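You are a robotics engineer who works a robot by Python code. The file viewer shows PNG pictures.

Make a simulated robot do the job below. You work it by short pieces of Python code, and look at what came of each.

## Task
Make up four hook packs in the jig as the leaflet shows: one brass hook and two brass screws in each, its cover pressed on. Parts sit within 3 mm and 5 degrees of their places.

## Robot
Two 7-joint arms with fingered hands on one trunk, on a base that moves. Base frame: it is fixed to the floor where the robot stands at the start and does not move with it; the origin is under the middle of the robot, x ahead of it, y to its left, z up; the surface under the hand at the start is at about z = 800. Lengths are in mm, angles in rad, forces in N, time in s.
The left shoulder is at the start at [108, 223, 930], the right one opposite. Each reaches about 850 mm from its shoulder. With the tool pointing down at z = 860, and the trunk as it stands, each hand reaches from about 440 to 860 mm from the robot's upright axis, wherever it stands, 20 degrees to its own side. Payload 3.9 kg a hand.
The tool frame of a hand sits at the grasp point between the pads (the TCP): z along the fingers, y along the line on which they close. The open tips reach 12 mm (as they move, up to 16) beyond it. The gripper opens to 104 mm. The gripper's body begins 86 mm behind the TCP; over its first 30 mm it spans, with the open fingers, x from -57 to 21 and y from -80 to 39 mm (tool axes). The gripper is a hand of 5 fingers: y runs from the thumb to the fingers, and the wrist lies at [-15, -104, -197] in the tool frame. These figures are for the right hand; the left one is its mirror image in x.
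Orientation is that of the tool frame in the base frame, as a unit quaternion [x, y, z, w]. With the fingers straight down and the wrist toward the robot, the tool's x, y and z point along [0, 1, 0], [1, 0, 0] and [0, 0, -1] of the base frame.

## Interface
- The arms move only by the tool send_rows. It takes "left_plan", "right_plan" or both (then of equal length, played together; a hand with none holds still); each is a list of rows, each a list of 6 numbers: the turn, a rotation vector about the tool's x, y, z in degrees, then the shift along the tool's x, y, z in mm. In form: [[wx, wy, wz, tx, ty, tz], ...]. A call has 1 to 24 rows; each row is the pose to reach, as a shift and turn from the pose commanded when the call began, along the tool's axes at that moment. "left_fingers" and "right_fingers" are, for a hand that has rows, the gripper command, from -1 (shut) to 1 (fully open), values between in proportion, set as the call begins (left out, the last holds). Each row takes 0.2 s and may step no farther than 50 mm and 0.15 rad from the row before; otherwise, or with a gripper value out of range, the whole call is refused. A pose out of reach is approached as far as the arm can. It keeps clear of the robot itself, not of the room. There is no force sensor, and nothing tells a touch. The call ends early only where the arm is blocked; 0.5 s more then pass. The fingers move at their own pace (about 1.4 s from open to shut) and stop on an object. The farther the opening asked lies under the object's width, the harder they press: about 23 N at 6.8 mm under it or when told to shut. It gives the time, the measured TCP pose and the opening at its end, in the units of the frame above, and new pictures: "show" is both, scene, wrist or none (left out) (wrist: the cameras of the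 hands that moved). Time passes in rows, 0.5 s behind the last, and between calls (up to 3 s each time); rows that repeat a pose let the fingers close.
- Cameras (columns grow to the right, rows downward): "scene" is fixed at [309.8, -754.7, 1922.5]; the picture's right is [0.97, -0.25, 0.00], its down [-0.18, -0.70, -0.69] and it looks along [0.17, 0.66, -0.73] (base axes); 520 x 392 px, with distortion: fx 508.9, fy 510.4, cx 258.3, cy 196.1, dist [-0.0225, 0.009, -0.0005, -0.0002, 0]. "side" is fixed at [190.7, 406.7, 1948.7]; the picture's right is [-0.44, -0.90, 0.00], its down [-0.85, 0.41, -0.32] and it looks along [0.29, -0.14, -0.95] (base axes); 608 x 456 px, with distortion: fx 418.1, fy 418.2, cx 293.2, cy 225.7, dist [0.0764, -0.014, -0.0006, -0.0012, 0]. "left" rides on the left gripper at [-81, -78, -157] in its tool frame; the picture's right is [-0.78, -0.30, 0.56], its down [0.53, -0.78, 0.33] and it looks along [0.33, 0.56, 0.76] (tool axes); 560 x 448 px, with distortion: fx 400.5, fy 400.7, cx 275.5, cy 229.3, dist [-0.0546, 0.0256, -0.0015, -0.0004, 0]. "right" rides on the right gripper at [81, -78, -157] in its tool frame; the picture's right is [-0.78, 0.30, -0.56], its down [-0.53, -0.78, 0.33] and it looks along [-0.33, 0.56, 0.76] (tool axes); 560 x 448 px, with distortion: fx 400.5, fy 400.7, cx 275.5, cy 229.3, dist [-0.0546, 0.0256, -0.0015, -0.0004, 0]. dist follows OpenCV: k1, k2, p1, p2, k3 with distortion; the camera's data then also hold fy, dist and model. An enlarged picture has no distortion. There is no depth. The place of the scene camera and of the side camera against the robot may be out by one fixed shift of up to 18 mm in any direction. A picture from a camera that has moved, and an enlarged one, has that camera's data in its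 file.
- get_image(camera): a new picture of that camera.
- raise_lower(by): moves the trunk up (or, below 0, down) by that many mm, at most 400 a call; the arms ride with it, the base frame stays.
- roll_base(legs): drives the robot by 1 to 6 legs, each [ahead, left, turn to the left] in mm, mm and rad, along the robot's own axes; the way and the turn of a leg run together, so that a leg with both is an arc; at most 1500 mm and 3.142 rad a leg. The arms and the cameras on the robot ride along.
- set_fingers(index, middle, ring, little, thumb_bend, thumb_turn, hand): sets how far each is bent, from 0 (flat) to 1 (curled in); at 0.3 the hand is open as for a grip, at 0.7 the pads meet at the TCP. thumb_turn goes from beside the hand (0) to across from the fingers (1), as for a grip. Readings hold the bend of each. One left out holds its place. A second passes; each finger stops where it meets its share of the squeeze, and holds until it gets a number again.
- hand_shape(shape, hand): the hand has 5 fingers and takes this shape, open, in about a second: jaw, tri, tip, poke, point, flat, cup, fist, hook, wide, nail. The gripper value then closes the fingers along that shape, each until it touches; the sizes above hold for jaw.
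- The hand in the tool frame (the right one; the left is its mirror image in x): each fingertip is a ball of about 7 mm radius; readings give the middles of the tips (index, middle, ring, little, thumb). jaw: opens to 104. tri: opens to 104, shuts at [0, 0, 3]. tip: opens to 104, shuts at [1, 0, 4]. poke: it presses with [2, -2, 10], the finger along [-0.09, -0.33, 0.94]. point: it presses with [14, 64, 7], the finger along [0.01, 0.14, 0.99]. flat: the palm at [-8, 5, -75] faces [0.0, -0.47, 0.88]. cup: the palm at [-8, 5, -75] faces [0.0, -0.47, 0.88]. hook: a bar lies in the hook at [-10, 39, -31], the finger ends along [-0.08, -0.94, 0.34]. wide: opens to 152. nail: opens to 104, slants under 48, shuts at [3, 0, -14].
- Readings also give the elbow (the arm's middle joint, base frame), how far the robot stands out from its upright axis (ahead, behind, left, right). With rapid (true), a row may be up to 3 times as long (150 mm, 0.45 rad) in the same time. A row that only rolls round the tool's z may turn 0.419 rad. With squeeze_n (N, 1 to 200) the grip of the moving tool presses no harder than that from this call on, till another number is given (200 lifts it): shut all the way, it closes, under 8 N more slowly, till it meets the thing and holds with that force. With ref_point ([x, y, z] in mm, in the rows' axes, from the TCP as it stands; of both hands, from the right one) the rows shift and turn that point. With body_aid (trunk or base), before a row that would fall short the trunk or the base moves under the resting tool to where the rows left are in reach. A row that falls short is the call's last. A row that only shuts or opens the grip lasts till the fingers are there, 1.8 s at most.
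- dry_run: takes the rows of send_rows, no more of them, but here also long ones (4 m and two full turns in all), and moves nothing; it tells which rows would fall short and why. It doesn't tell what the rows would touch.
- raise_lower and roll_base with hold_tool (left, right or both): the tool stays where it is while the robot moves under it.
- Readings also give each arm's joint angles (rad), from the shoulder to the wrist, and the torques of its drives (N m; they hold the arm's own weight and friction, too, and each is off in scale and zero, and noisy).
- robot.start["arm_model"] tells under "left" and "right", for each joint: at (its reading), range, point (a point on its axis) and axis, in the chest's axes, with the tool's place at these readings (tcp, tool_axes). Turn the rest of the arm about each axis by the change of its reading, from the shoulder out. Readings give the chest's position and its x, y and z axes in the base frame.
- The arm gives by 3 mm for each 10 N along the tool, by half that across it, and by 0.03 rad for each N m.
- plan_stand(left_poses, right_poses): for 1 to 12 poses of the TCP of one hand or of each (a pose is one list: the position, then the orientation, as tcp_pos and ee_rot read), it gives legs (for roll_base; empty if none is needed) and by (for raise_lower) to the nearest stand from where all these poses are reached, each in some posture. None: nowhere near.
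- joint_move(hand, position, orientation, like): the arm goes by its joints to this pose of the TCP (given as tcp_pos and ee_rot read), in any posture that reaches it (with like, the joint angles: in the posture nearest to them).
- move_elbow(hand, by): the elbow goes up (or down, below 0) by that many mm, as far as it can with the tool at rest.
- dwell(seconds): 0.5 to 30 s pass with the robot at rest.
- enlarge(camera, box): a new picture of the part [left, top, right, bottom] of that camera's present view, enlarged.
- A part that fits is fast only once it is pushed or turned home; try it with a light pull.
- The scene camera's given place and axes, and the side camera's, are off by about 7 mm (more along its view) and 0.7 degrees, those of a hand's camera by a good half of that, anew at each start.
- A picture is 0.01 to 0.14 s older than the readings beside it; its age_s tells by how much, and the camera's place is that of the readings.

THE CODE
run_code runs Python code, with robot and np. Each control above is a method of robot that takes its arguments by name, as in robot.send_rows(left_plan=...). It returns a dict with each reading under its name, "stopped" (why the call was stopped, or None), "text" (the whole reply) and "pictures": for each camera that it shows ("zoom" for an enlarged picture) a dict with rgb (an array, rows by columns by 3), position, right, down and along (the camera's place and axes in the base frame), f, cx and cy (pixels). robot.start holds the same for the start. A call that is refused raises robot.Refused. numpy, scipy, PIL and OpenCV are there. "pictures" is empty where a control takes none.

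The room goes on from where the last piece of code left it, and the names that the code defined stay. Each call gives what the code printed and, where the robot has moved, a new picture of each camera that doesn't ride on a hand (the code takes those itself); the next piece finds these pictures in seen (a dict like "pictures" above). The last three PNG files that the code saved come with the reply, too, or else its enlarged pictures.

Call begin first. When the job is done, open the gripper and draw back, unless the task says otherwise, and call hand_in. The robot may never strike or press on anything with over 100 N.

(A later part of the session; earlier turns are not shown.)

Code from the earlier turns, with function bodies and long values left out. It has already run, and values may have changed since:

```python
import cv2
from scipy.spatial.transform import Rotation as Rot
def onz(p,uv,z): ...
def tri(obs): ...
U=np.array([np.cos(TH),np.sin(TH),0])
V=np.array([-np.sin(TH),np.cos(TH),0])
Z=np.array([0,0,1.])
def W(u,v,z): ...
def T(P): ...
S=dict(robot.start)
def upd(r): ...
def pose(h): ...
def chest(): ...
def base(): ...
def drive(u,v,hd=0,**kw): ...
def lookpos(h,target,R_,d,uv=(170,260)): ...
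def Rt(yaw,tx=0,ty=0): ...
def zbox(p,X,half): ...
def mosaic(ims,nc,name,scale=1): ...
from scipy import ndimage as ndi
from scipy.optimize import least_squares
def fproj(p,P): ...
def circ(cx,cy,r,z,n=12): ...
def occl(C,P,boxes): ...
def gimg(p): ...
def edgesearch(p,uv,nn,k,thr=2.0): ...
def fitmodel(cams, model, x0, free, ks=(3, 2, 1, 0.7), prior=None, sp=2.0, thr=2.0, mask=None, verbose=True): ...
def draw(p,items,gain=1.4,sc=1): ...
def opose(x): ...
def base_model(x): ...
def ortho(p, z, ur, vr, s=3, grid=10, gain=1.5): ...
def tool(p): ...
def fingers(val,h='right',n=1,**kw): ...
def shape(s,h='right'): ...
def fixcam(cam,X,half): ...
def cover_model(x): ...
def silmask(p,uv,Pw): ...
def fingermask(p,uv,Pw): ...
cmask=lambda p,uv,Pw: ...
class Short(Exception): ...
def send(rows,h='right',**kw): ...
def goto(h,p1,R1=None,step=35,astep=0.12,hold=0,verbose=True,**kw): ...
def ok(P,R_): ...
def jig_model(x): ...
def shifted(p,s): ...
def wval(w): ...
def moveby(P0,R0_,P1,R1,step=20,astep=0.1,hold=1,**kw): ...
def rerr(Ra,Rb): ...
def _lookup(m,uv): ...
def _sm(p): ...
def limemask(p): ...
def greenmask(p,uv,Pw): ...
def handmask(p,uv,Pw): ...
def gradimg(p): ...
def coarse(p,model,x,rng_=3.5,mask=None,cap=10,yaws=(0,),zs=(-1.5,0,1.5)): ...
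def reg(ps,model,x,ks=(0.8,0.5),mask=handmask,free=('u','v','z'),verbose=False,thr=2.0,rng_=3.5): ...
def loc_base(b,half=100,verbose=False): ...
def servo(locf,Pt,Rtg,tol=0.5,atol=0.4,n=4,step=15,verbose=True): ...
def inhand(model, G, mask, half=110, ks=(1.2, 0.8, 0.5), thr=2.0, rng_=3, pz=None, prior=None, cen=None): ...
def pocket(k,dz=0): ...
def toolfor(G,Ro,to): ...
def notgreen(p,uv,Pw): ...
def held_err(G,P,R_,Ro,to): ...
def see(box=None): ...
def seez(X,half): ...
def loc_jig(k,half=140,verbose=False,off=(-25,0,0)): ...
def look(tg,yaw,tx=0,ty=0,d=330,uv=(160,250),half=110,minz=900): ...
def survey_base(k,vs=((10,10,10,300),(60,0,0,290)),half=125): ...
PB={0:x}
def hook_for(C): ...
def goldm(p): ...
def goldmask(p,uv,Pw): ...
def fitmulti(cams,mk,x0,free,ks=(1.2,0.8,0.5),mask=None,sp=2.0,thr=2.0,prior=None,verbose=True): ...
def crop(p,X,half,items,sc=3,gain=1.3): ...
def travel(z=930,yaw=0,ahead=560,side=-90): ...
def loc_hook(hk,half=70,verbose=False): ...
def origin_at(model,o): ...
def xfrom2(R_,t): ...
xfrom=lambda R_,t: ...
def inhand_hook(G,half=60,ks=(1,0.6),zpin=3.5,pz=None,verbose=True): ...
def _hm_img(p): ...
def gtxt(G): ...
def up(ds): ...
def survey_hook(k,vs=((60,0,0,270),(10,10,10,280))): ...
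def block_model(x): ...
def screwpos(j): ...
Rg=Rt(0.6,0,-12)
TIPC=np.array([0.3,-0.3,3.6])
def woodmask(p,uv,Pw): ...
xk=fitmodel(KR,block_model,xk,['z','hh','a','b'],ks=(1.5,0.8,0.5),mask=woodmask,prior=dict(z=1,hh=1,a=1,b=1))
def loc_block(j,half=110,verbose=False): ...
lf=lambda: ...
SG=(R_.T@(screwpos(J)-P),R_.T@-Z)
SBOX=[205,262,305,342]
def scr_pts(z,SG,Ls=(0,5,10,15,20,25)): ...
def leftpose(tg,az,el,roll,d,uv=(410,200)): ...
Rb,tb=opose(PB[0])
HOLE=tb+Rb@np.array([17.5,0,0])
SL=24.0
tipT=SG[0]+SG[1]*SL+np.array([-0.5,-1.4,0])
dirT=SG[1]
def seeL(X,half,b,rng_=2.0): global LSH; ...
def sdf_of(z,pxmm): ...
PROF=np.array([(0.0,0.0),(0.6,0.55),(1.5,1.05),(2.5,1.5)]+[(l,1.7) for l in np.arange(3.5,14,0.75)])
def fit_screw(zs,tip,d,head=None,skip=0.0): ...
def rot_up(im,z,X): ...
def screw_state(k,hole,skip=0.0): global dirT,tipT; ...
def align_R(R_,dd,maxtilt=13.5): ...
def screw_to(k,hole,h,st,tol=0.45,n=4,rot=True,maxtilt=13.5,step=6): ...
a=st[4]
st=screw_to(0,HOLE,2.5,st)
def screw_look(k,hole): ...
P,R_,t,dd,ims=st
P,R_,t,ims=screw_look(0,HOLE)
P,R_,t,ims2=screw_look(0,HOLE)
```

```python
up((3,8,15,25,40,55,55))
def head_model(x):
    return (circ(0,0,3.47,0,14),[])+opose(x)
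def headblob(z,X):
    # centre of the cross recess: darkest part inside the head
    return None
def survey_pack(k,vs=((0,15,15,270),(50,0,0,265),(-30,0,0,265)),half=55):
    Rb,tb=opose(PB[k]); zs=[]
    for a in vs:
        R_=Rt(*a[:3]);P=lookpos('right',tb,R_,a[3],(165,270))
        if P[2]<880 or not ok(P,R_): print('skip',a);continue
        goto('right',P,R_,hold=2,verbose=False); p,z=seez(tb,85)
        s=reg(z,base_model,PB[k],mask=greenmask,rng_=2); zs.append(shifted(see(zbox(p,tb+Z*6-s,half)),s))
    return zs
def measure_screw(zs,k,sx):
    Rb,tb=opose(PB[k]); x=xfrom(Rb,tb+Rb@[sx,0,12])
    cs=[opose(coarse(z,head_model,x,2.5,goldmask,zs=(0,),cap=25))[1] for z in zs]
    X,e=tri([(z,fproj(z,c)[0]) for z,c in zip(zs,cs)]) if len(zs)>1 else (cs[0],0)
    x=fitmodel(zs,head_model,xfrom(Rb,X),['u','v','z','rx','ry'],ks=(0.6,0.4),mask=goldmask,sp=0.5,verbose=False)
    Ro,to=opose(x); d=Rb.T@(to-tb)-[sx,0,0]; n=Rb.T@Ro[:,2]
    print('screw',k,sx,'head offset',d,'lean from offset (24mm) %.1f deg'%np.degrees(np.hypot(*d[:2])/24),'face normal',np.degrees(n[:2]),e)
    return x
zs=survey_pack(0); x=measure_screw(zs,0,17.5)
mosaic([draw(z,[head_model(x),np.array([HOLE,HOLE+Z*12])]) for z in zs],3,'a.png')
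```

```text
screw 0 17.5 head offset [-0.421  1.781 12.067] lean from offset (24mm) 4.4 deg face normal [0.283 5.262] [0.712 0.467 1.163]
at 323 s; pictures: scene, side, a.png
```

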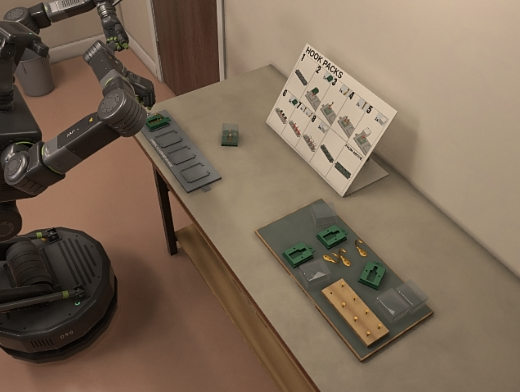

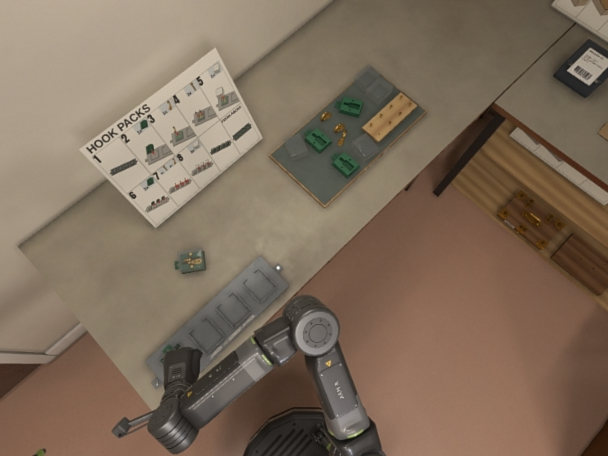

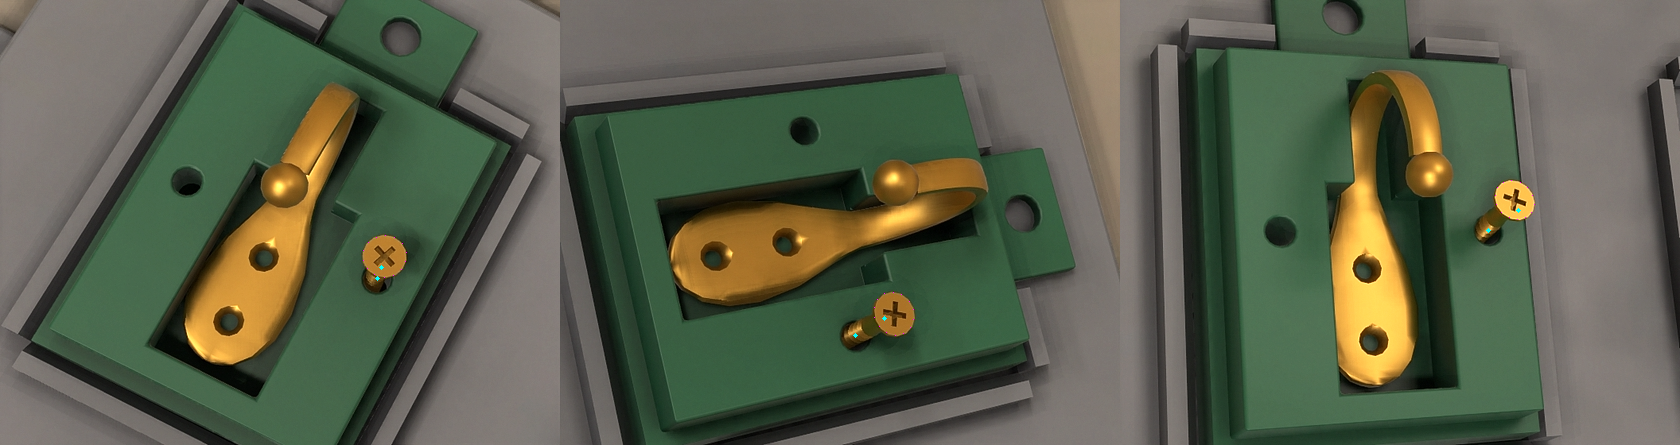

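```python
def screw_for(C):
    def m(x):
        R_,t=opose(x); c=R_.T@(np.array(C)-t); n=np.array([-c[1],c[0],0]);n/=np.linalg.norm(n); r=x.get('r',1.6); r2=x.get('r2',1.6)
        segs=circ(0,0,x.get('hr',3.47),0,14)
        el=np.hypot(c[0],c[1])/c[2]; l0=max(3.0,3.6/el)
        for sg in(1,-1):
            if l0<7.5: segs.append((sg*n*r-Z*l0,sg*n*r-Z*8))
            if max(l0,8)<11.5: segs.append((sg*n*r2-Z*max(l0,8),sg*n*r2-Z*12))
        return segs,[],R_,t
    return m
def close_views(k,X,vs,half=38):
    Rb,tb=opose(PB[k]); zs=[]
    for a in vs:
        R_=Rt(*a[:3]);P=lookpos('right',X,R_,a[3],(175,265))
        if P[2]<885 or not ok(P,R_): print('skip',a,T(P));continue
        goto('right',P,R_,hold=2,verbose=False); p,z=seez(tb,85)
        s=reg(z,base_model,PB[k],mask=greenmask,rng_=2); zs.append(shifted(see(zbox(p,X-s,half)),s))
    return zs
zs=close_views(0,HOLE+Z*6,[(-20,-10,-15,300),(20,-15,-10,300),(70,-15,0,300),(100,-10,0,290),(60,15,15,270)])
x=fitmulti(zs,screw_for,dict(x,r=1.6,r2=1.6,hr=3.47),['u','v','z','rx','ry','r','r2','hr'],ks=(0.6,0.4),mask=goldmask,sp=0.25)
Ro,to=opose(x);print(Rb.T@(to-HOLE),np.degrees(Rb.T@Ro[:,2]),'at hole',Rb.T@(to-Ro[:,2]*12-HOLE))
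mosaic([crop(z,HOLE+Z*6,100,[screw_for(z['position'])(x)],sc=2) for z in zs],3,'a.png')
```

```text
fit n 673 inl 665 med 0.048 {'u': 515.54, 'v': 514.91, 'z': 838.22, 'rx': -6.06, 'ry': -0.32, 'r': 1.57, 'r2': 1.64, 'hr': 3.48}
[-0.382  1.84  12.052] [-0.322  6.053 56.974] at hole [-0.314  0.573  0.119]
at 332 s; pictures: scene, side, a.png
```

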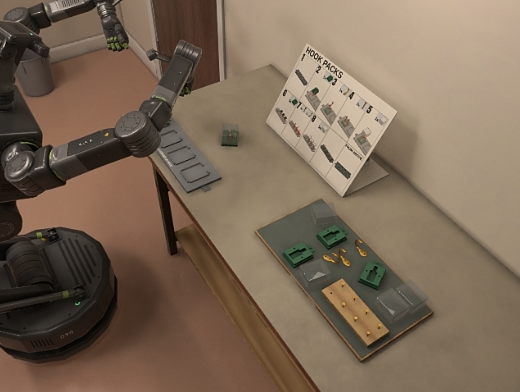

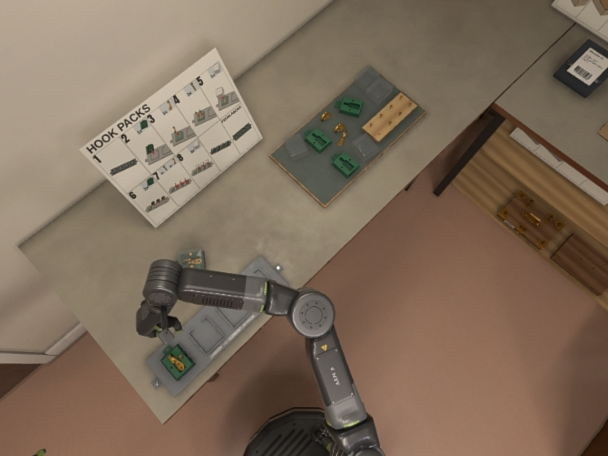

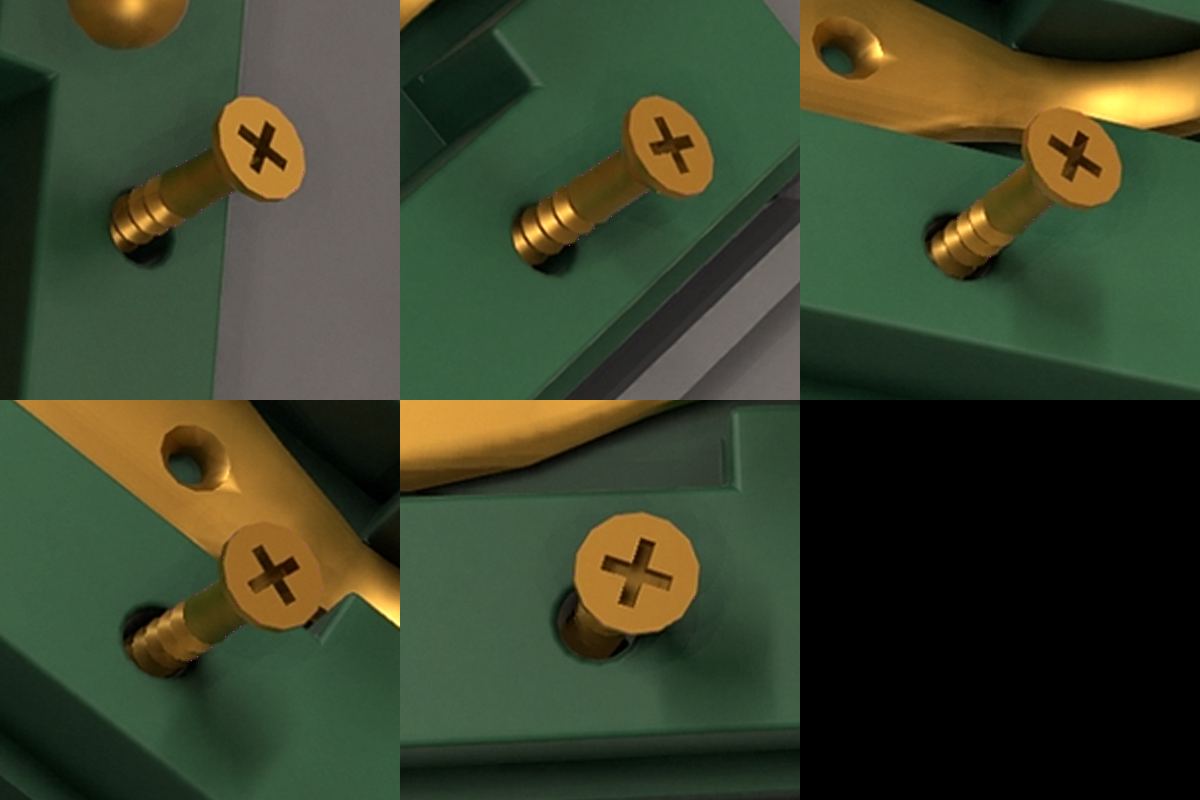

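```python
def head_xy(z,k,sx,guess=None):
    Rb,tb=opose(PB[k]); X=tb+Rb@[sx,0,12.03]; x=xfrom(Rb,X if guess is None else X+Rb@np.r_[guess,0])
    c=opose(coarse(z,head_model,x,2.5,goldmask,zs=(0,),cap=25))[1]; c=onz(z,fproj(z,c)[0],X[2])
    x=fitmodel([z],head_model,xfrom(Rb,c),['u','v'],ks=(0.6,0.35),mask=goldmask,sp=0.5,verbose=False)
    return (Rb.T@(opose(x)[1]-X))[:2],x
def head_look(k,sx):
    Rb,tb=opose(PB[k]); X=tb+Rb@[sx,0,12]
    p,z,P,R_,s=loc_base(PB[k],half=100); zt=shifted(see(zbox(p,X-s-Z*3,42)),s); h,x=head_xy(zt,k,sx)
    ft=np.array(S['right_fingertips'])[[0,4]]@R_.T+P
    print('head',h,'index',Rb.T@(ft[0]-X),'thumb',Rb.T@(ft[1]-X))
    return P,R_,h,rot_up(draw(zt,[head_model(x),X]),zt,X-Z*5)
Rn=Rt(PB[0]['yaw'],0,-5); X=HOLE+Z*12
goto('right',pose('right')[0]+Z*10,None,verbose=False)
goto('right',X+Z*45-Rn@TIPC,Rn,hold=1)
lf=lambda: loc_base(PB[0],half=100)
Pn=X-Z*0.6-Rn@np.array([0.9,0,4.3])+Rb@[-0.3,0.5,0]
p,z,P,R_,s=servo(lf,Pn+Z*14,Rn,n=2,step=8); p,z,P,R_,s=servo(lf,Pn,Rn,n=3,step=4)
P,R_,h,im=head_look(0,17.5); ims=[im]
for it in range(7):
    moveby(P,R_,P-Rb[:,1]*(1.5 if it==0 else 0.7),R_,step=0.5,hold=2); P,R_,h,im=head_look(0,17.5); ims.append(im)
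    if h[1]<0.9: break
mosaic(ims[-4:],4,'a.png')
```

```text
right at [513.462 513.988 887.2  ] err [-0.545 -0.528  0.423] rot err [ 0.156 -0.042 -0.096] w 14.4
servo it 2 err [ 0.087 -0.285 -0.396] [ 0.034 -0.019  0.002] shift [-0.214 -0.316 -0.583]
servo it 3 err [-0.019  0.04  -0.283] [0.067 0.033 0.069] shift [-0.119 -0.501 -1.078]
head [0.332 0.138] index [-0.32  14.869 -1.37 ] thumb [  0.167 -14.13    0.391]
head [0.161 0.077] index [ 0.109 13.526 -1.133] thumb [  0.58  -15.472   0.635]
at 340 s; pictures: scene, side, a.png
```

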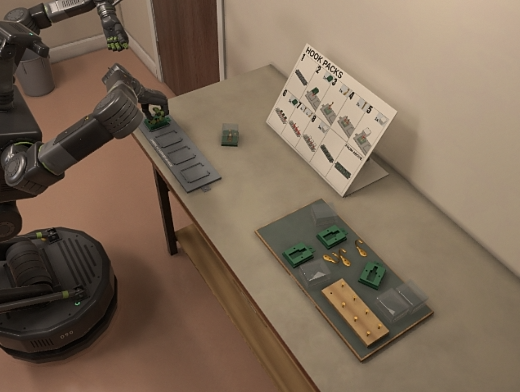

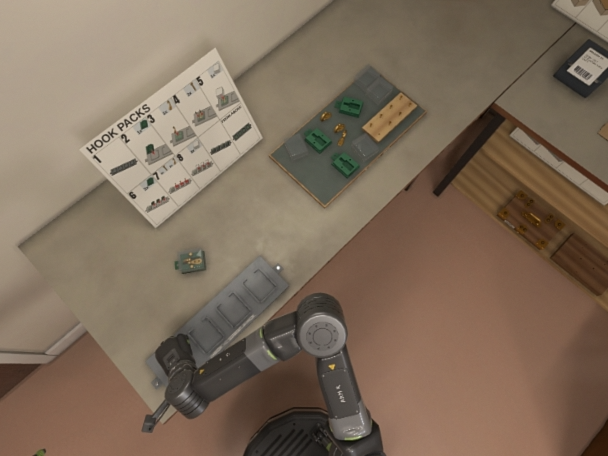

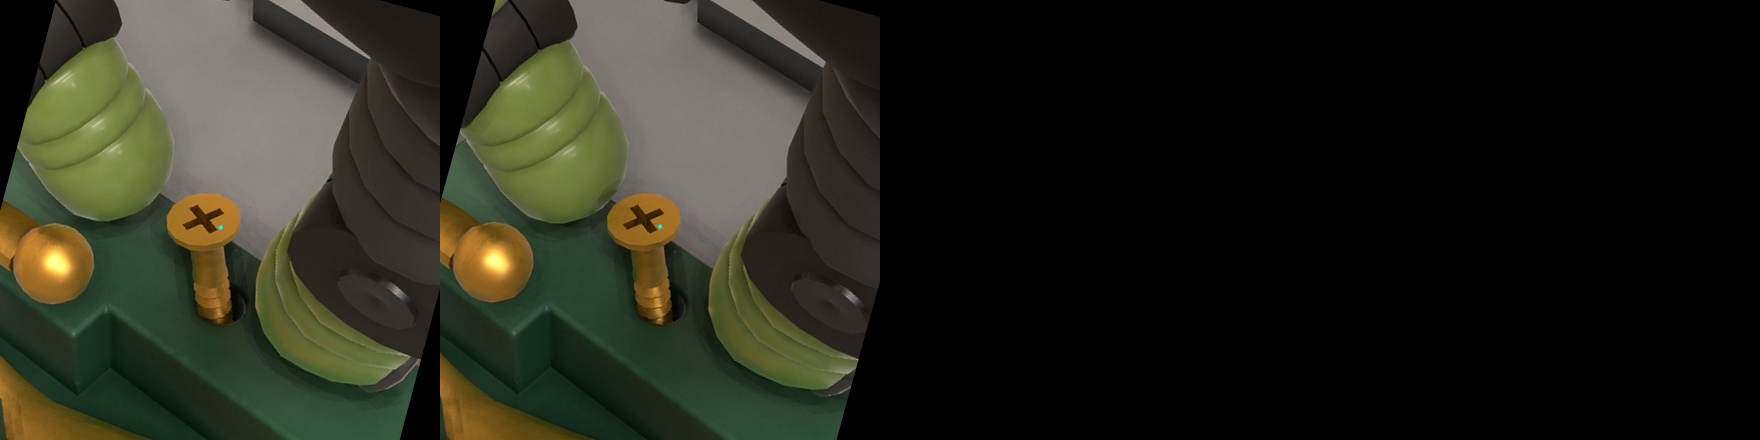

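```python
def head_xy(z,k,sx,hz=12.03):
    Rb,tb=opose(PB[k]); X=tb+Rb@[sx,0,hz]; g=gimg(z); an=np.linspace(0,2*np.pi,40,endpoint=False); C=np.stack([np.cos(an),np.sin(an),0*an],1)
    o=np.arange(-3,3.01,0.1); O=np.stack([*np.meshgrid(o,o),np.zeros((len(o),len(o)))],-1).reshape(-1,3)
    def samp(r):
        uv=fproj(z,((O[:,None]+C*r).reshape(-1,3))@Rb.T+X).reshape(len(O),-1,2).astype(np.float32); return cv2.remap(g,uv[...,0],uv[...,1],cv2.INTER_LINEAR)
    a,b_,c=samp(3.2),samp(3.75),samp(2.7); med=np.median(a,axis=1,keepdims=True)
    sc_=np.minimum(np.linalg.norm(a-b_,axis=2),30).mean(1)-np.minimum(np.linalg.norm(a-med,axis=2),30).mean(1)*1.5-np.minimum(np.linalg.norm(c-med,axis=2),30).mean(1)
    sc_[(med[:,0,0]-med[:,0,2])<25]=-1e3
    x=fitmodel([z],head_model,xfrom(Rb,X+Rb@O[sc_.argmax()]),['u','v'],ks=(0.35,0.25),sp=0.5,verbose=False)
    return (Rb.T@(opose(x)[1]-X))[:2],x
for z in zs: print(head_xy(z,0,17.5)[0])
P,R_,h,im=head_look(0,17.5); ims=[im]
if h[1]>1.4:
  for it in range(7):
    moveby(P,R_,P-Rb[:,1]*0.7,R_,step=0.5,hold=2); P,R_,h,im=head_look(0,17.5); ims.append(im)
    if h[1]<0.9: break
mosaic(ims[-4:],4,'a.png')
```

```text
[-0.446  1.59 ]
[-0.41   1.441]
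[-0.431  2.213]
[-0.434  1.903]
[-0.422  1.805]
head [-0.491  1.619] index [ 0.116 13.527 -1.138] thumb [  0.587 -15.471   0.629]
head [-0.522  1.589] index [ 0.399 12.556 -1.239] thumb [  0.833 -16.445   0.507]
head [-0.536  1.595] index [-0.187 12.202 -1.327] thumb [  0.246 -16.798   0.421]
head [-0.352  1.886] index [-0.217 12.192 -1.346] thumb [  0.222 -16.808   0.405]
head [1.394 0.985] index [ 0.09  11.248 -1.383] thumb [  0.549 -17.753   0.357]
head [ 1.293 -0.131] index [ 0.335 10.255 -0.364] thumb [  0.797 -18.746   1.356]
at 345 s; pictures: scene, side, a.png
```

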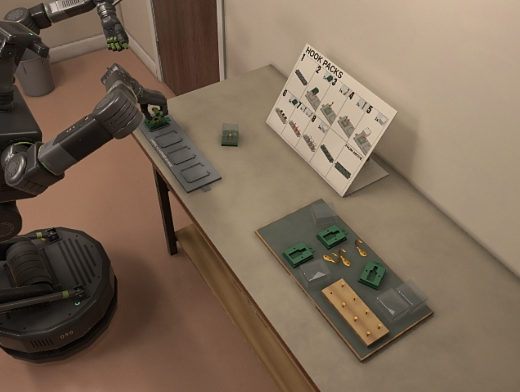

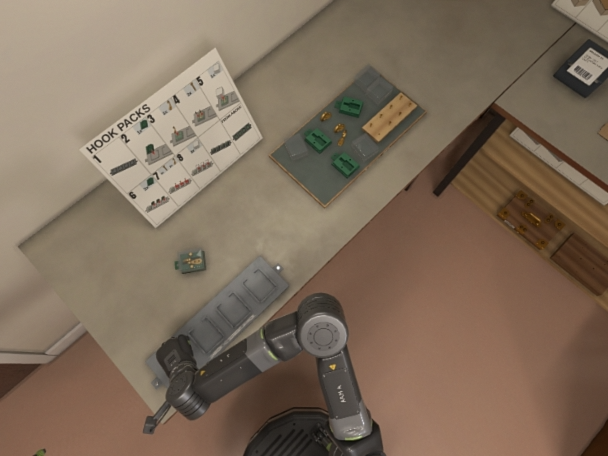

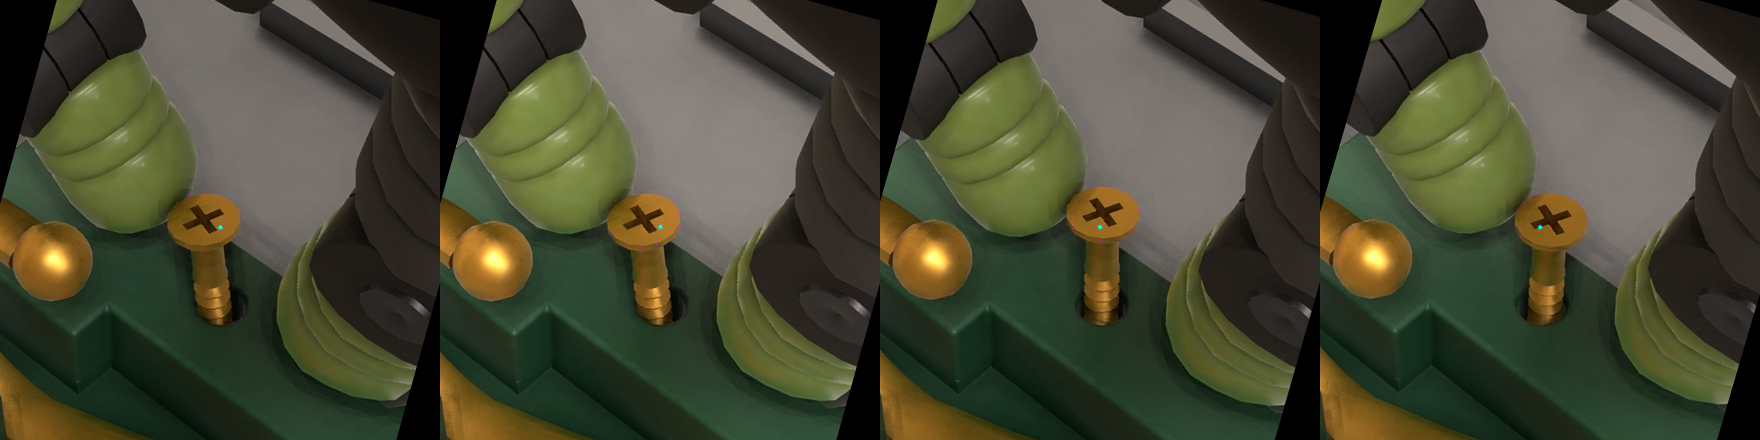

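```python
ims=[]
moveby(P,R_,P-Rb[:,1]*0.7,R_,step=0.5,hold=2); P,R_,h,im=head_look(0,17.5); ims.append(im)
moveby(P,R_,P+Rb[:,1]*3.5,R_,step=0.7,hold=2); P,R_,h,im=head_look(0,17.5); ims.append(im)
upd(robot.dwell(seconds=3)); P,R_,h,im=head_look(0,17.5); ims.append(im)
mosaic(ims[-4:],4,'a.png')
```

```text
head [ 1.22  -0.627] index [-0.242  9.905 -0.551] thumb [  0.22  -19.095   1.181]
head [ 1.214 -0.648] index [-0.124 12.859 -0.938] thumb [  0.302 -16.141   0.817]
head [ 1.229 -0.632] index [ 0.024 12.808 -0.755] thumb [  0.447 -16.192   0.989]
at 350 s; pictures: scene, side, a.png
```

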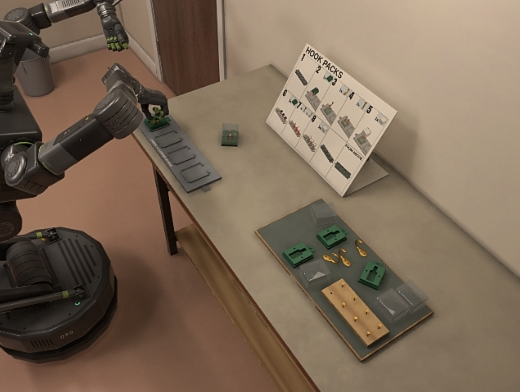

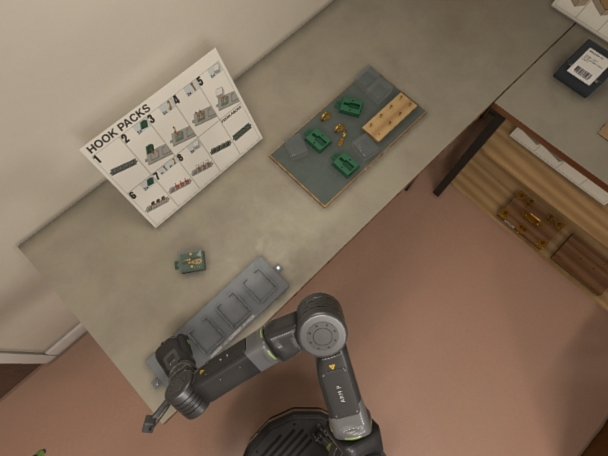

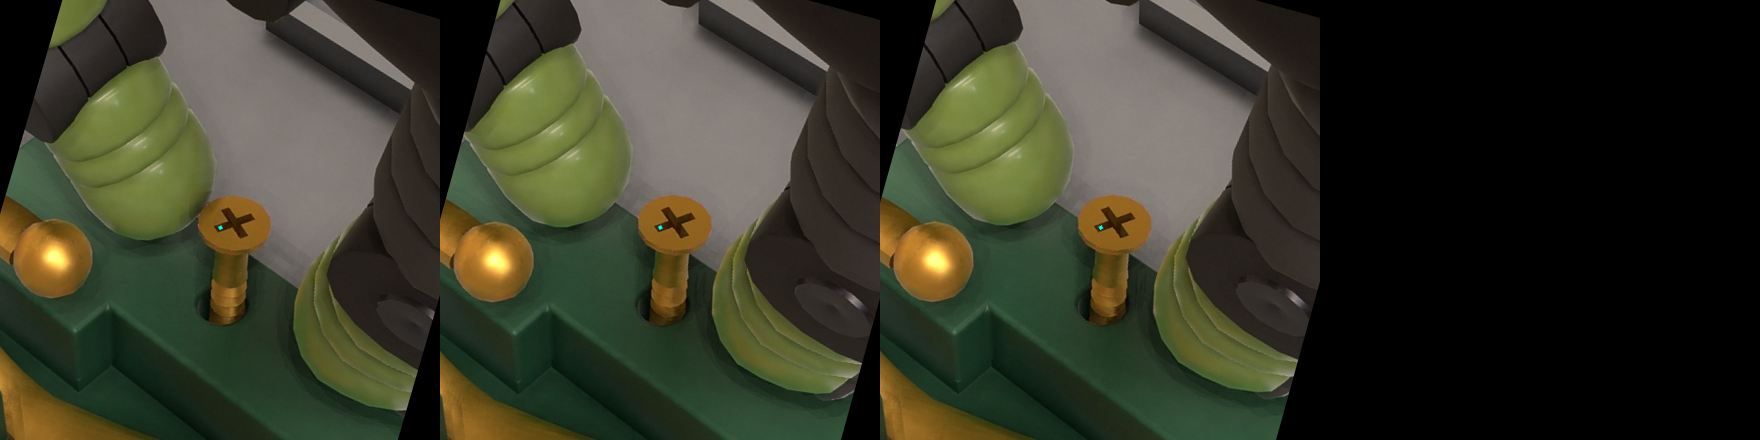

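```python
up((3,8,15,25,40,55,55))
def measure_lean(zs,k,sx,verbose=True):
    Rb,tb=opose(PB[k]); H=tb+Rb@[sx,0,0]; hs=np.array([head_xy(z,k,sx)[0] for z in zs]); h=np.median(hs,0)
    x=xfrom(Rb@Rot.from_rotvec([-h[1]/20,h[0]/20,0]).as_matrix(),H+Rb@np.r_[h,12.03]); x.update(r=1.57,r2=1.64,hr=3.48)
    x=fitmulti(zs,screw_for,x,['u','v','z','rx','ry'],ks=(0.6,0.4),mask=goldmask,sp=0.25,verbose=False)
    Ro,to=opose(x); n=Rb.T@Ro[:,2]
    print('screw',k,sx,'head',Rb.T@(to-H),'lean',np.degrees(n[:2]),'= %.1f deg'%np.degrees(np.arccos(n[2])),'rim',(Rb.T@(to-Ro[:,2]*12-H))[:2],'tip',(Rb.T@(to-Ro[:,2]*24-H))[:2],'views',len(zs),hs.std(0))
    return x
LV=[(-20,-10,-15,300),(30,-15,-10,300),(85,-15,0,300)]
zs=close_views(0,HOLE+Z*6,LV); x=measure_lean(zs,0,17.5)
mosaic([crop(z,HOLE+Z*6,100,[screw_for(z['position'])(x)],sc=2) for z in zs],3,'a.png')
```

```text
screw 0 17.5 head [ 1.205 -0.66  12.172] lean [ 2.462 -1.45 ] = 2.9 deg rim [ 0.689 -0.356] tip [ 0.174 -0.052] views 3 [0.086 0.072]
at 358 s; pictures: scene, side, a.png
```

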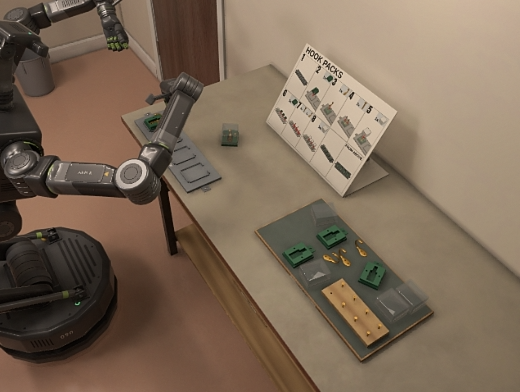

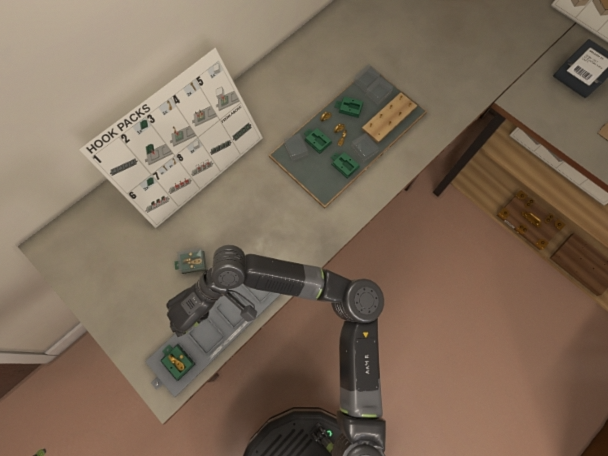

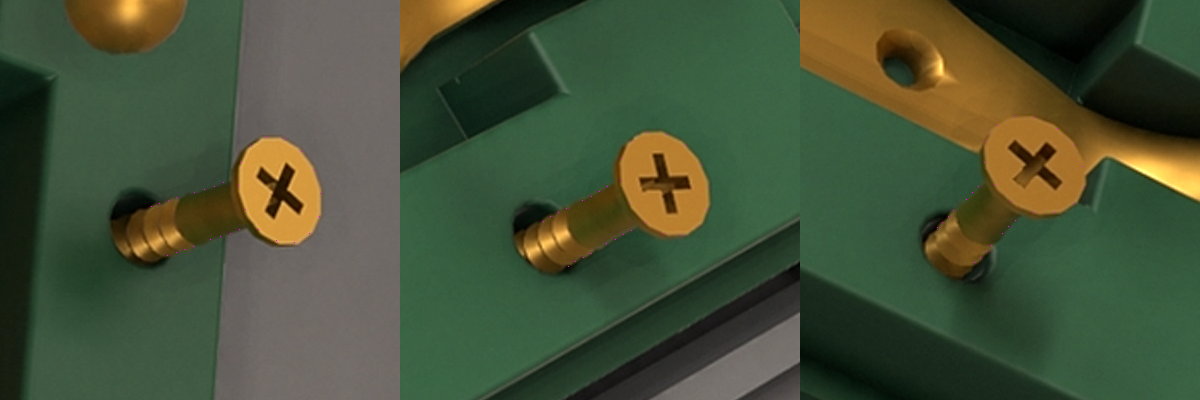

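```python
def pick_screw(J,depth=1.5,sq=3):
    global SG,tipT,dirT,Rg
    X=screwpos(J); t=T(X); Rg=Rt(0.6,0,-10)
    goto('right',X+Z*30-Rg@TIPC,Rg,hold=1,verbose=False)
    lf=lambda: loc_block(J); Pg=X-Z*depth-Rg@(TIPC+[0.5,0,0])
    servo(lf,Pg+Z*9,Rg,n=2,tol=0.7); p,z,P,R_,s=servo(lf,Pg,Rg,step=5,n=4,tol=0.4)
    SG=(R_.T@(X-P),R_.T@-Z); z1=see(SBOX); a=[draw(z1,[scr_pts(z1,SG)])]
    fingers(-1,n=1,squeeze_n=sq); send([[0]*6]*5); print(SG,S['right_fingertips'][0],S['right_fingertips'][4])
    z1=see(SBOX); a.append(draw(z1,[scr_pts(z1,SG)]))
    up((2,4,7,10,14,20,28,28)); z1=see(SBOX); a.append(draw(z1,[scr_pts(z1,SG)])); print(S['right_fingertips'][0],S['right_fingertips'][4])
    tipT=SG[0]+SG[1]*(SL-1)+np.array([0,-1,0]); dirT=SG[1].copy(); xk['screws']=[j for j in xk['screws'] if j!=J]
    return a
xk['screws']=[0,2,3,4,5,6,7]
travel(side=-60); fingers(wval(16))
drive(40,-320)
a=pick_screw(3); mosaic(a,3,'a.png')
```

```text
base [  39.172 -306.927    0.277]
servo it 2 err [-0.33  -0.009 -0.114] [-0.263  0.014 -0.024] shift [ 0.799 -0.32  -0.242]
servo it 3 err [ 0.064 -0.094 -0.314] [ 0.211 -0.197  0.062] shift [ 0.303 -0.11   0.443]
(array([ 0.572, -0.369,  1.797]), array([ 0.17 , -0.003,  0.985])) [2.0, 6.8, 6.1] [-0.3, -8.5, 3.2]
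[2.0, 6.8, 6.1] [0.8, -9.3, 2.9]
at 375 s; pictures: scene, side, a.png
```

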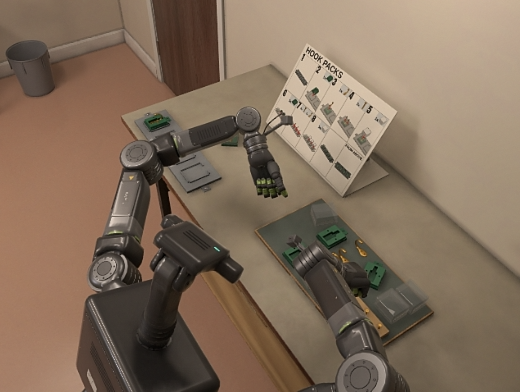

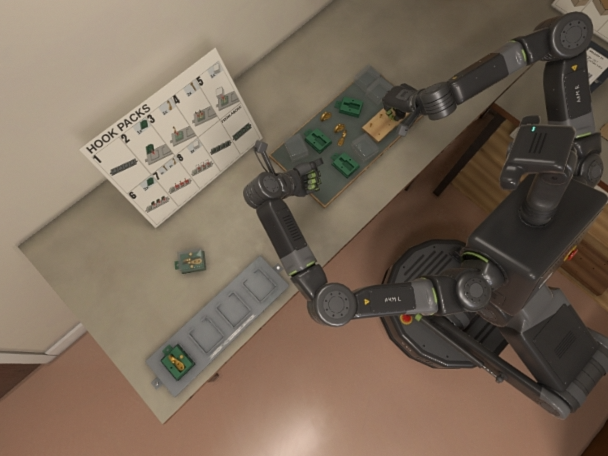

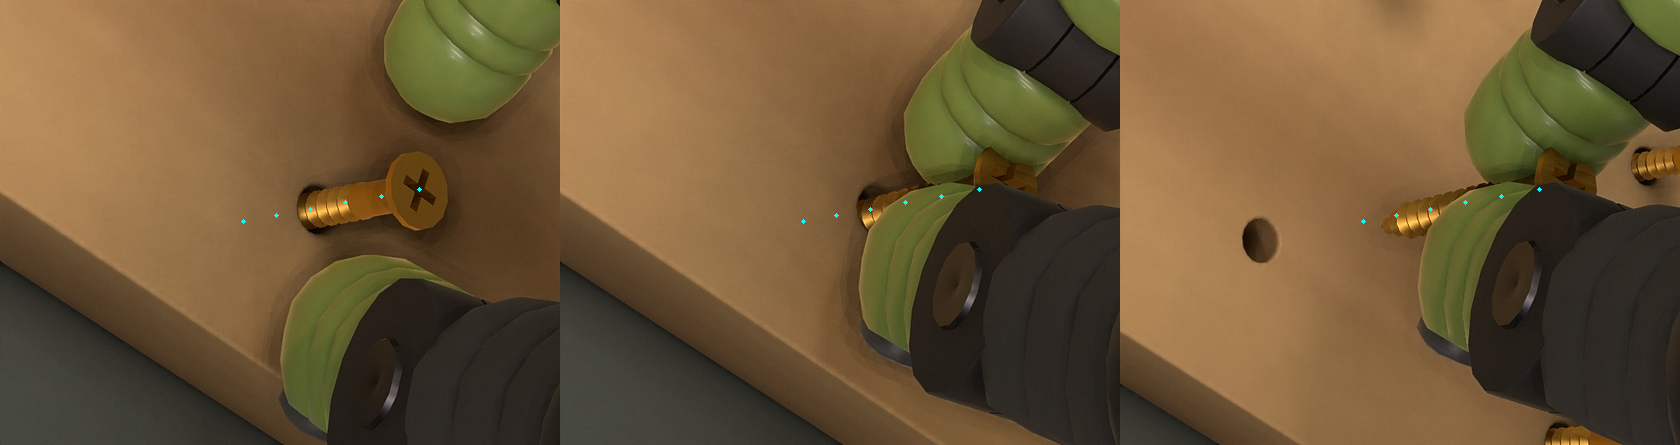

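```python
def to_jig_screw(k,sx):
    global HOLE
    up((20,40,55)); b_=base(); goto('right',W(b_[0]+555,b_[1]-55,925),Rg,step=25,verbose=False)
    Rb,tb=opose(PB[k]); HOLE=tb+Rb@np.array([sx,0,0]); drive(-38,T(tb)[1]+45)
    goto('right',HOLE+Z*32-Rg@tipT,Rg,hold=2,verbose=False)
    seeL(tb+Z*8,42,PB[k],rng_=5)
    screw_state(k,HOLE); return screw_state(k,HOLE)
tipT=SG[0]+SG[1]*(SL-2.5)+np.array([0,-1,0])
st=to_jig_screw(0,-17.5); a=st[4]
mosaic(a,2,'a.png')
```

```text
base [-35.382 565.827   0.449]
tip-hole [-0.29  -1.108 33.993] lean [ -7.32  -19.844] med 0.10 tipT [ 3.098 -2.017 21.606] head [ 7.439  1.224 -1.774]
tip-hole [-0.204 -1.048 33.68 ] lean [ -6.182 -17.693] med 0.11 tipT [ 3.214 -1.931 21.894] head [ 6.608  0.822 -1.704]
at 383 s; pictures: scene, side, a.png
```

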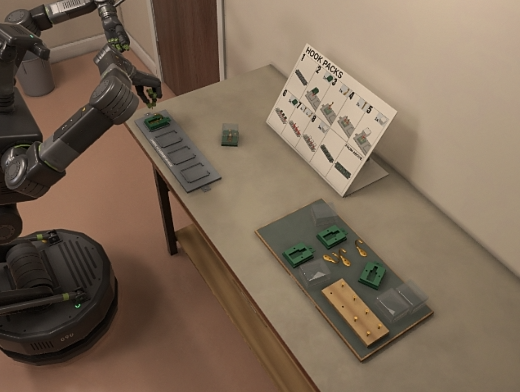

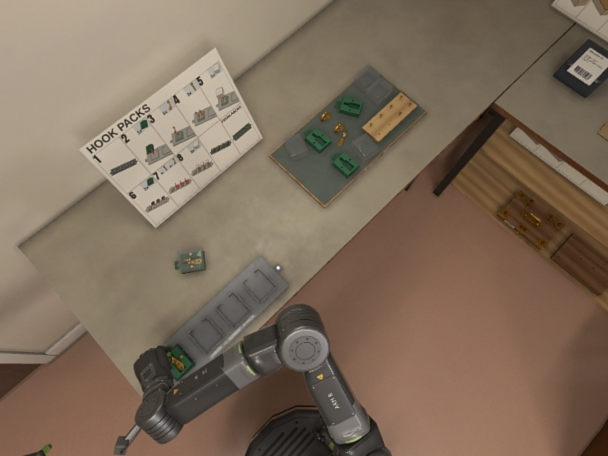

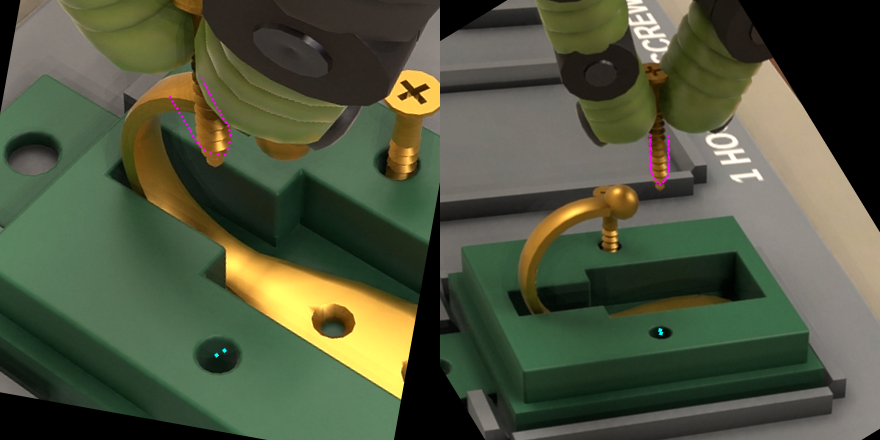

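```python
def fit_screw(zs,tip,d,head=None,lmax=14,lockdir=False):
    data=[]
    for z in zs:
        pxmm=z['f']/np.linalg.norm(tip-z['position']); data.append((z,sdf_of(z,pxmm),ndi.binary_dilation(_hm_img(z),iterations=int(pxmm*0.5))))
    e1=np.cross(d,U);e1/=np.linalg.norm(e1);e2=np.cross(d,e1); pr=PROF[PROF[:,0]<=lmax]
    def un(v):
        dd=d+e1*v[3]/20+e2*v[4]/20; return tip+v[:3],dd/np.linalg.norm(dd)
    def pts(v,z):
        t,dd=un(v); n=np.cross(dd,t-z['position']);n/=np.linalg.norm(n); c=t-pr[:,:1]*dd
        return fproj(z,np.vstack([c+pr[:,1:]*n,c-pr[:,1:]*n])),fproj(z,c)
    def res(v,val):
        if lockdir: v=np.r_[v,0,0]
        out=[]
        for (z,sdf,hm),(ok_,okc) in zip(data,val):
            uv,c=pts(v,z); w=np.tile(np.where(pr[:,0]<1,2.0,1.0),2)
            out.append((ndi.map_coordinates(sdf,[uv[:,1],uv[:,0]],order=1,mode='nearest')*w)[ok_])
            out.append((np.maximum(0,ndi.map_coordinates(sdf,[c[:,1],c[:,0]],order=1,mode='nearest')+pr[:,1]*0.75))[okc])
        t,dd=un(v); out.append(v[:3]*0.03)
        if head is not None and not lockdir: out.append((t-dd*SL-head)*0.08)
        return np.concatenate(out)
    v=np.zeros(3 if lockdir else 5); full=lambda v: np.r_[v,0,0][:5]
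    for fs in(1.0,0.4,0.2):
        val=[]
        for z,sdf,hm in data:
            uv,c=pts(full(v),z); val.append((~_lookup(hm,uv),~_lookup(hm,c)))
        s=least_squares(res,v,args=(val,),loss='cauchy',f_scale=fs); v=s.x
    t,dd=un(full(v)); return t,dd,np.median(abs(s.fun)),[pts(full(v),z)[0] for z in zs]
def screw_state(k,hole,lockdir=True,lmax=6):
    global tipT,dirT
    p,z,P,R_,s=loc_base(PB[k],half=100); tip=P+R_@tipT; d=R_@dirT; cen=opose(PB[k])[1]
    zt=shifted(see(zbox(p,tip-s-d*2,42)),s); zl=seeL(cen+Z*8+((tip-cen)*0.45 if not lockdir else 0),42 if lockdir else 50,PB[k])
    t,dd,med,uvs=fit_screw([zt,zl],tip,d,P+R_@np.array([0,-1,-1.5]),lmax,lockdir)
    tipT=R_.T@(t-P); dirT=R_.T@dd; ims=[]
    for zz,uv in zip((zt,zl),uvs):
        im=draw(zz,[hole,np.r_[t[:2],hole[2]]])
        for a in uv: cv2.circle(im,(int(round(a[0])),int(round(a[1]))),1,(255,0,255),-1)
        ims.append(rot_up(im,zz,t))
    print('tip-hole',T(t-hole),'lean',np.degrees(T(dd)[:2]),'med %.2f'%med,'tipT',tipT,'head',tipT-dirT*SL)
    return P,R_,t,dd,ims
dirT=SG[1].copy(); tipT=np.array([3.5,-1.5,22.5])
Rb,tb=opose(PB[0])
goto('right',HOLE-U*42+Z*14-Rg@tipT,Rg,hold=2,verbose=False)
screw_state(0,HOLE,False,14); st=screw_state(0,HOLE,False,14)
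mosaic(st[4],2,'a.png')
```

```text
tip-hole [-41.028  -0.43   13.599] lean [ -6.599 -12.825] med 0.23 tipT [ 3.496 -1.866 22.715] head [ 4.779  0.985 -1.08 ]
tip-hole [-41.005  -0.482  13.624] lean [ -6.556 -13.21 ] med 0.27 tipT [ 3.425 -1.815 22.742] head [ 4.873  1.018 -1.046]
at 384 s; pictures: scene, side, a.png
```

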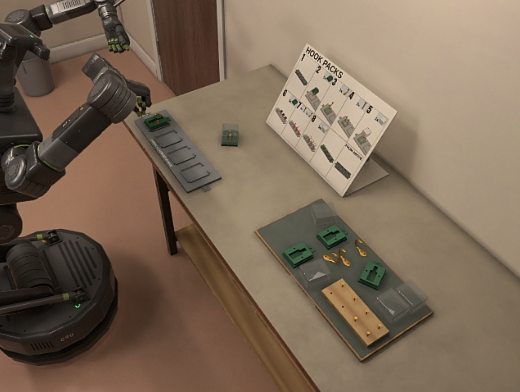

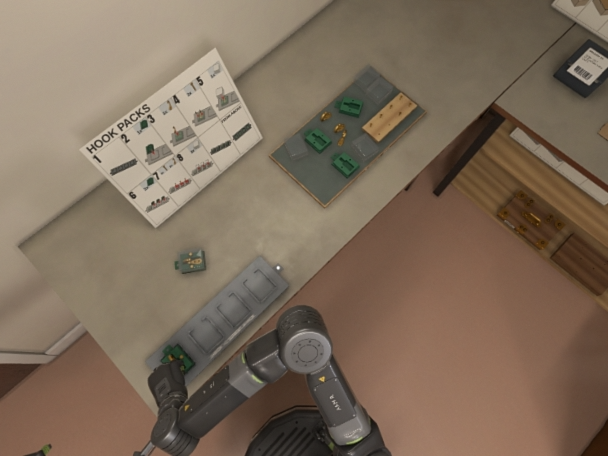

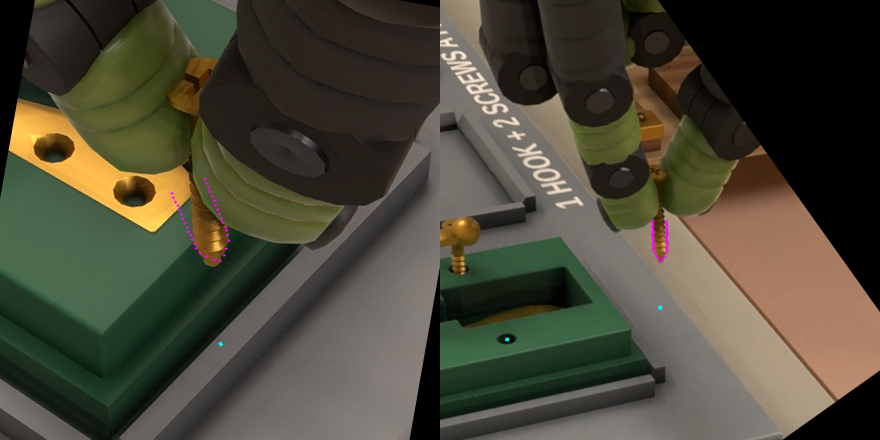

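```python
dirT=SG[1].copy()
goto('right',HOLE-U*48+V*14+Z*6-Rg@tipT,Rg,hold=2,verbose=False)
screw_state(0,HOLE,False,14); st=screw_state(0,HOLE,False,14)
mosaic([cv2.resize(i,None,fx=1.7,fy=1.7) for i in st[4]],2,'a.png')
```

```text
tip-hole [-48.028  15.341   6.44 ] lean [-2.343 -2.637] med 0.19 tipT [ 3.691 -1.043 23.   ] head [ 0.528 -0.341 -0.781]
tip-hole [-48.872  13.685   5.273] lean [ -9.054 -17.614] med 0.30 tipT [ 2.163 -1.664 24.705] head [5.384 1.95  1.198]
at 385 s; pictures: scene, side, a.png
```

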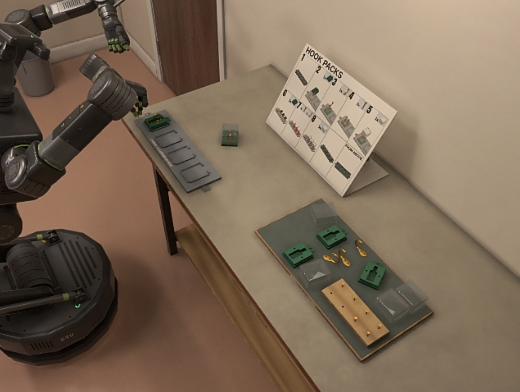

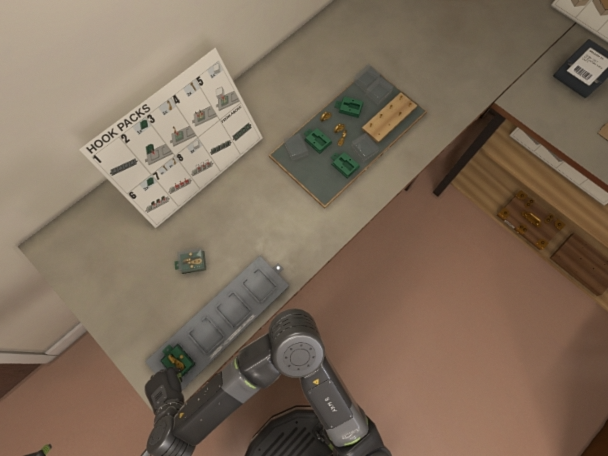

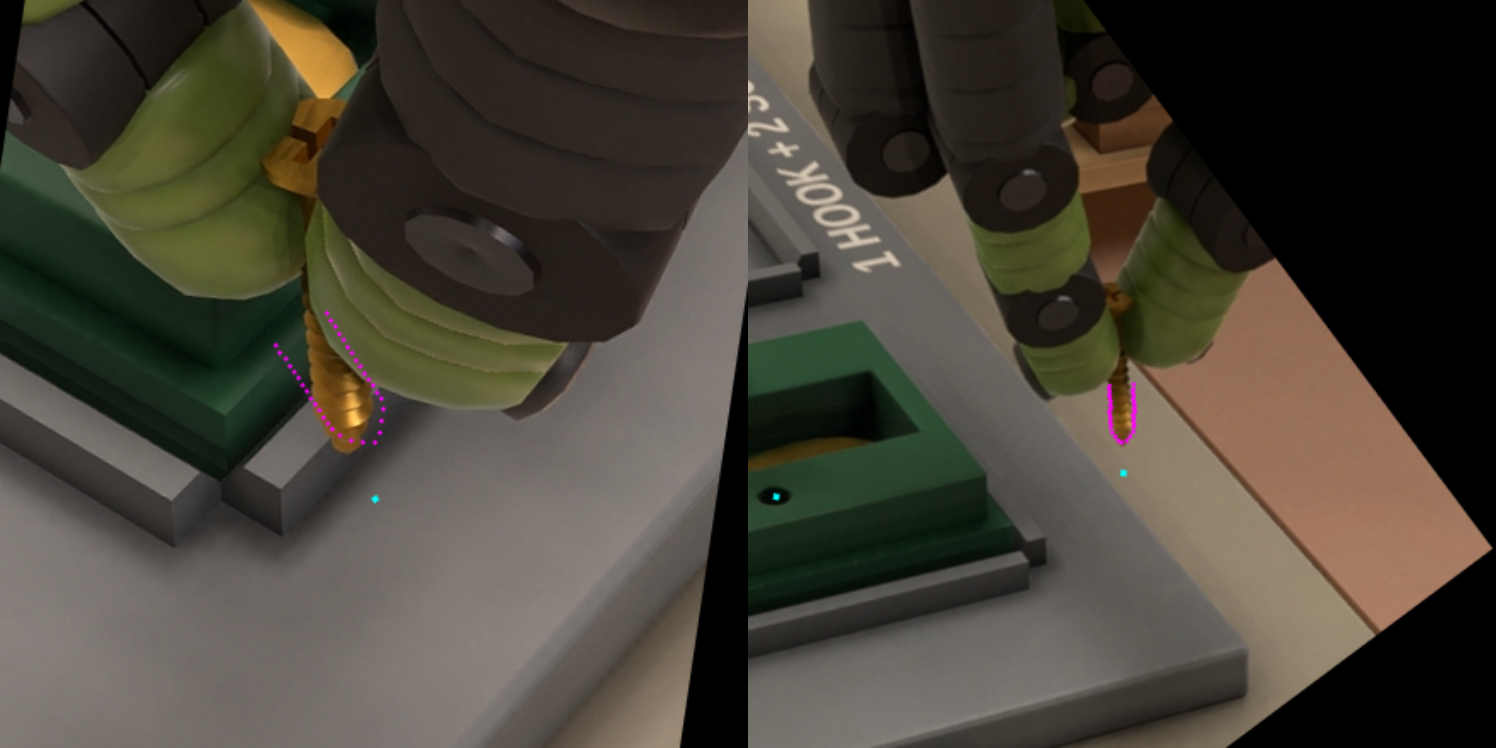

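```python
p,z,P,R_,s=loc_base(PB[0],half=100,verbose=True); tipT=np.array([3.7,-1.0,23]); dirT=SG[1].copy(); tip=P+R_@tipT
zt=shifted(see(zbox(p,tip-s,42)),s); cen=opose(PB[0])[1]; zl=seeL(cen+Z*8+(tip-cen)*0.45,50,PB[0])
def showmask(z):
    im=draw(z,[]); gm=goldm(z); im2=im.copy(); im2[gm]=(255,255,0); im2[_hm_img(z)]=im2[_hm_img(z)]//2+np.array([0,0,120],np.uint8); return [im,im2]
mosaic(showmask(zt)+showmask(zl),2,'a.png')
```

```text
fit n 135 inl 105 med 0.069 {'u': 514.5, 'v': 531.59, 'z': 825.59}
at 385 s; pictures: a.png
```

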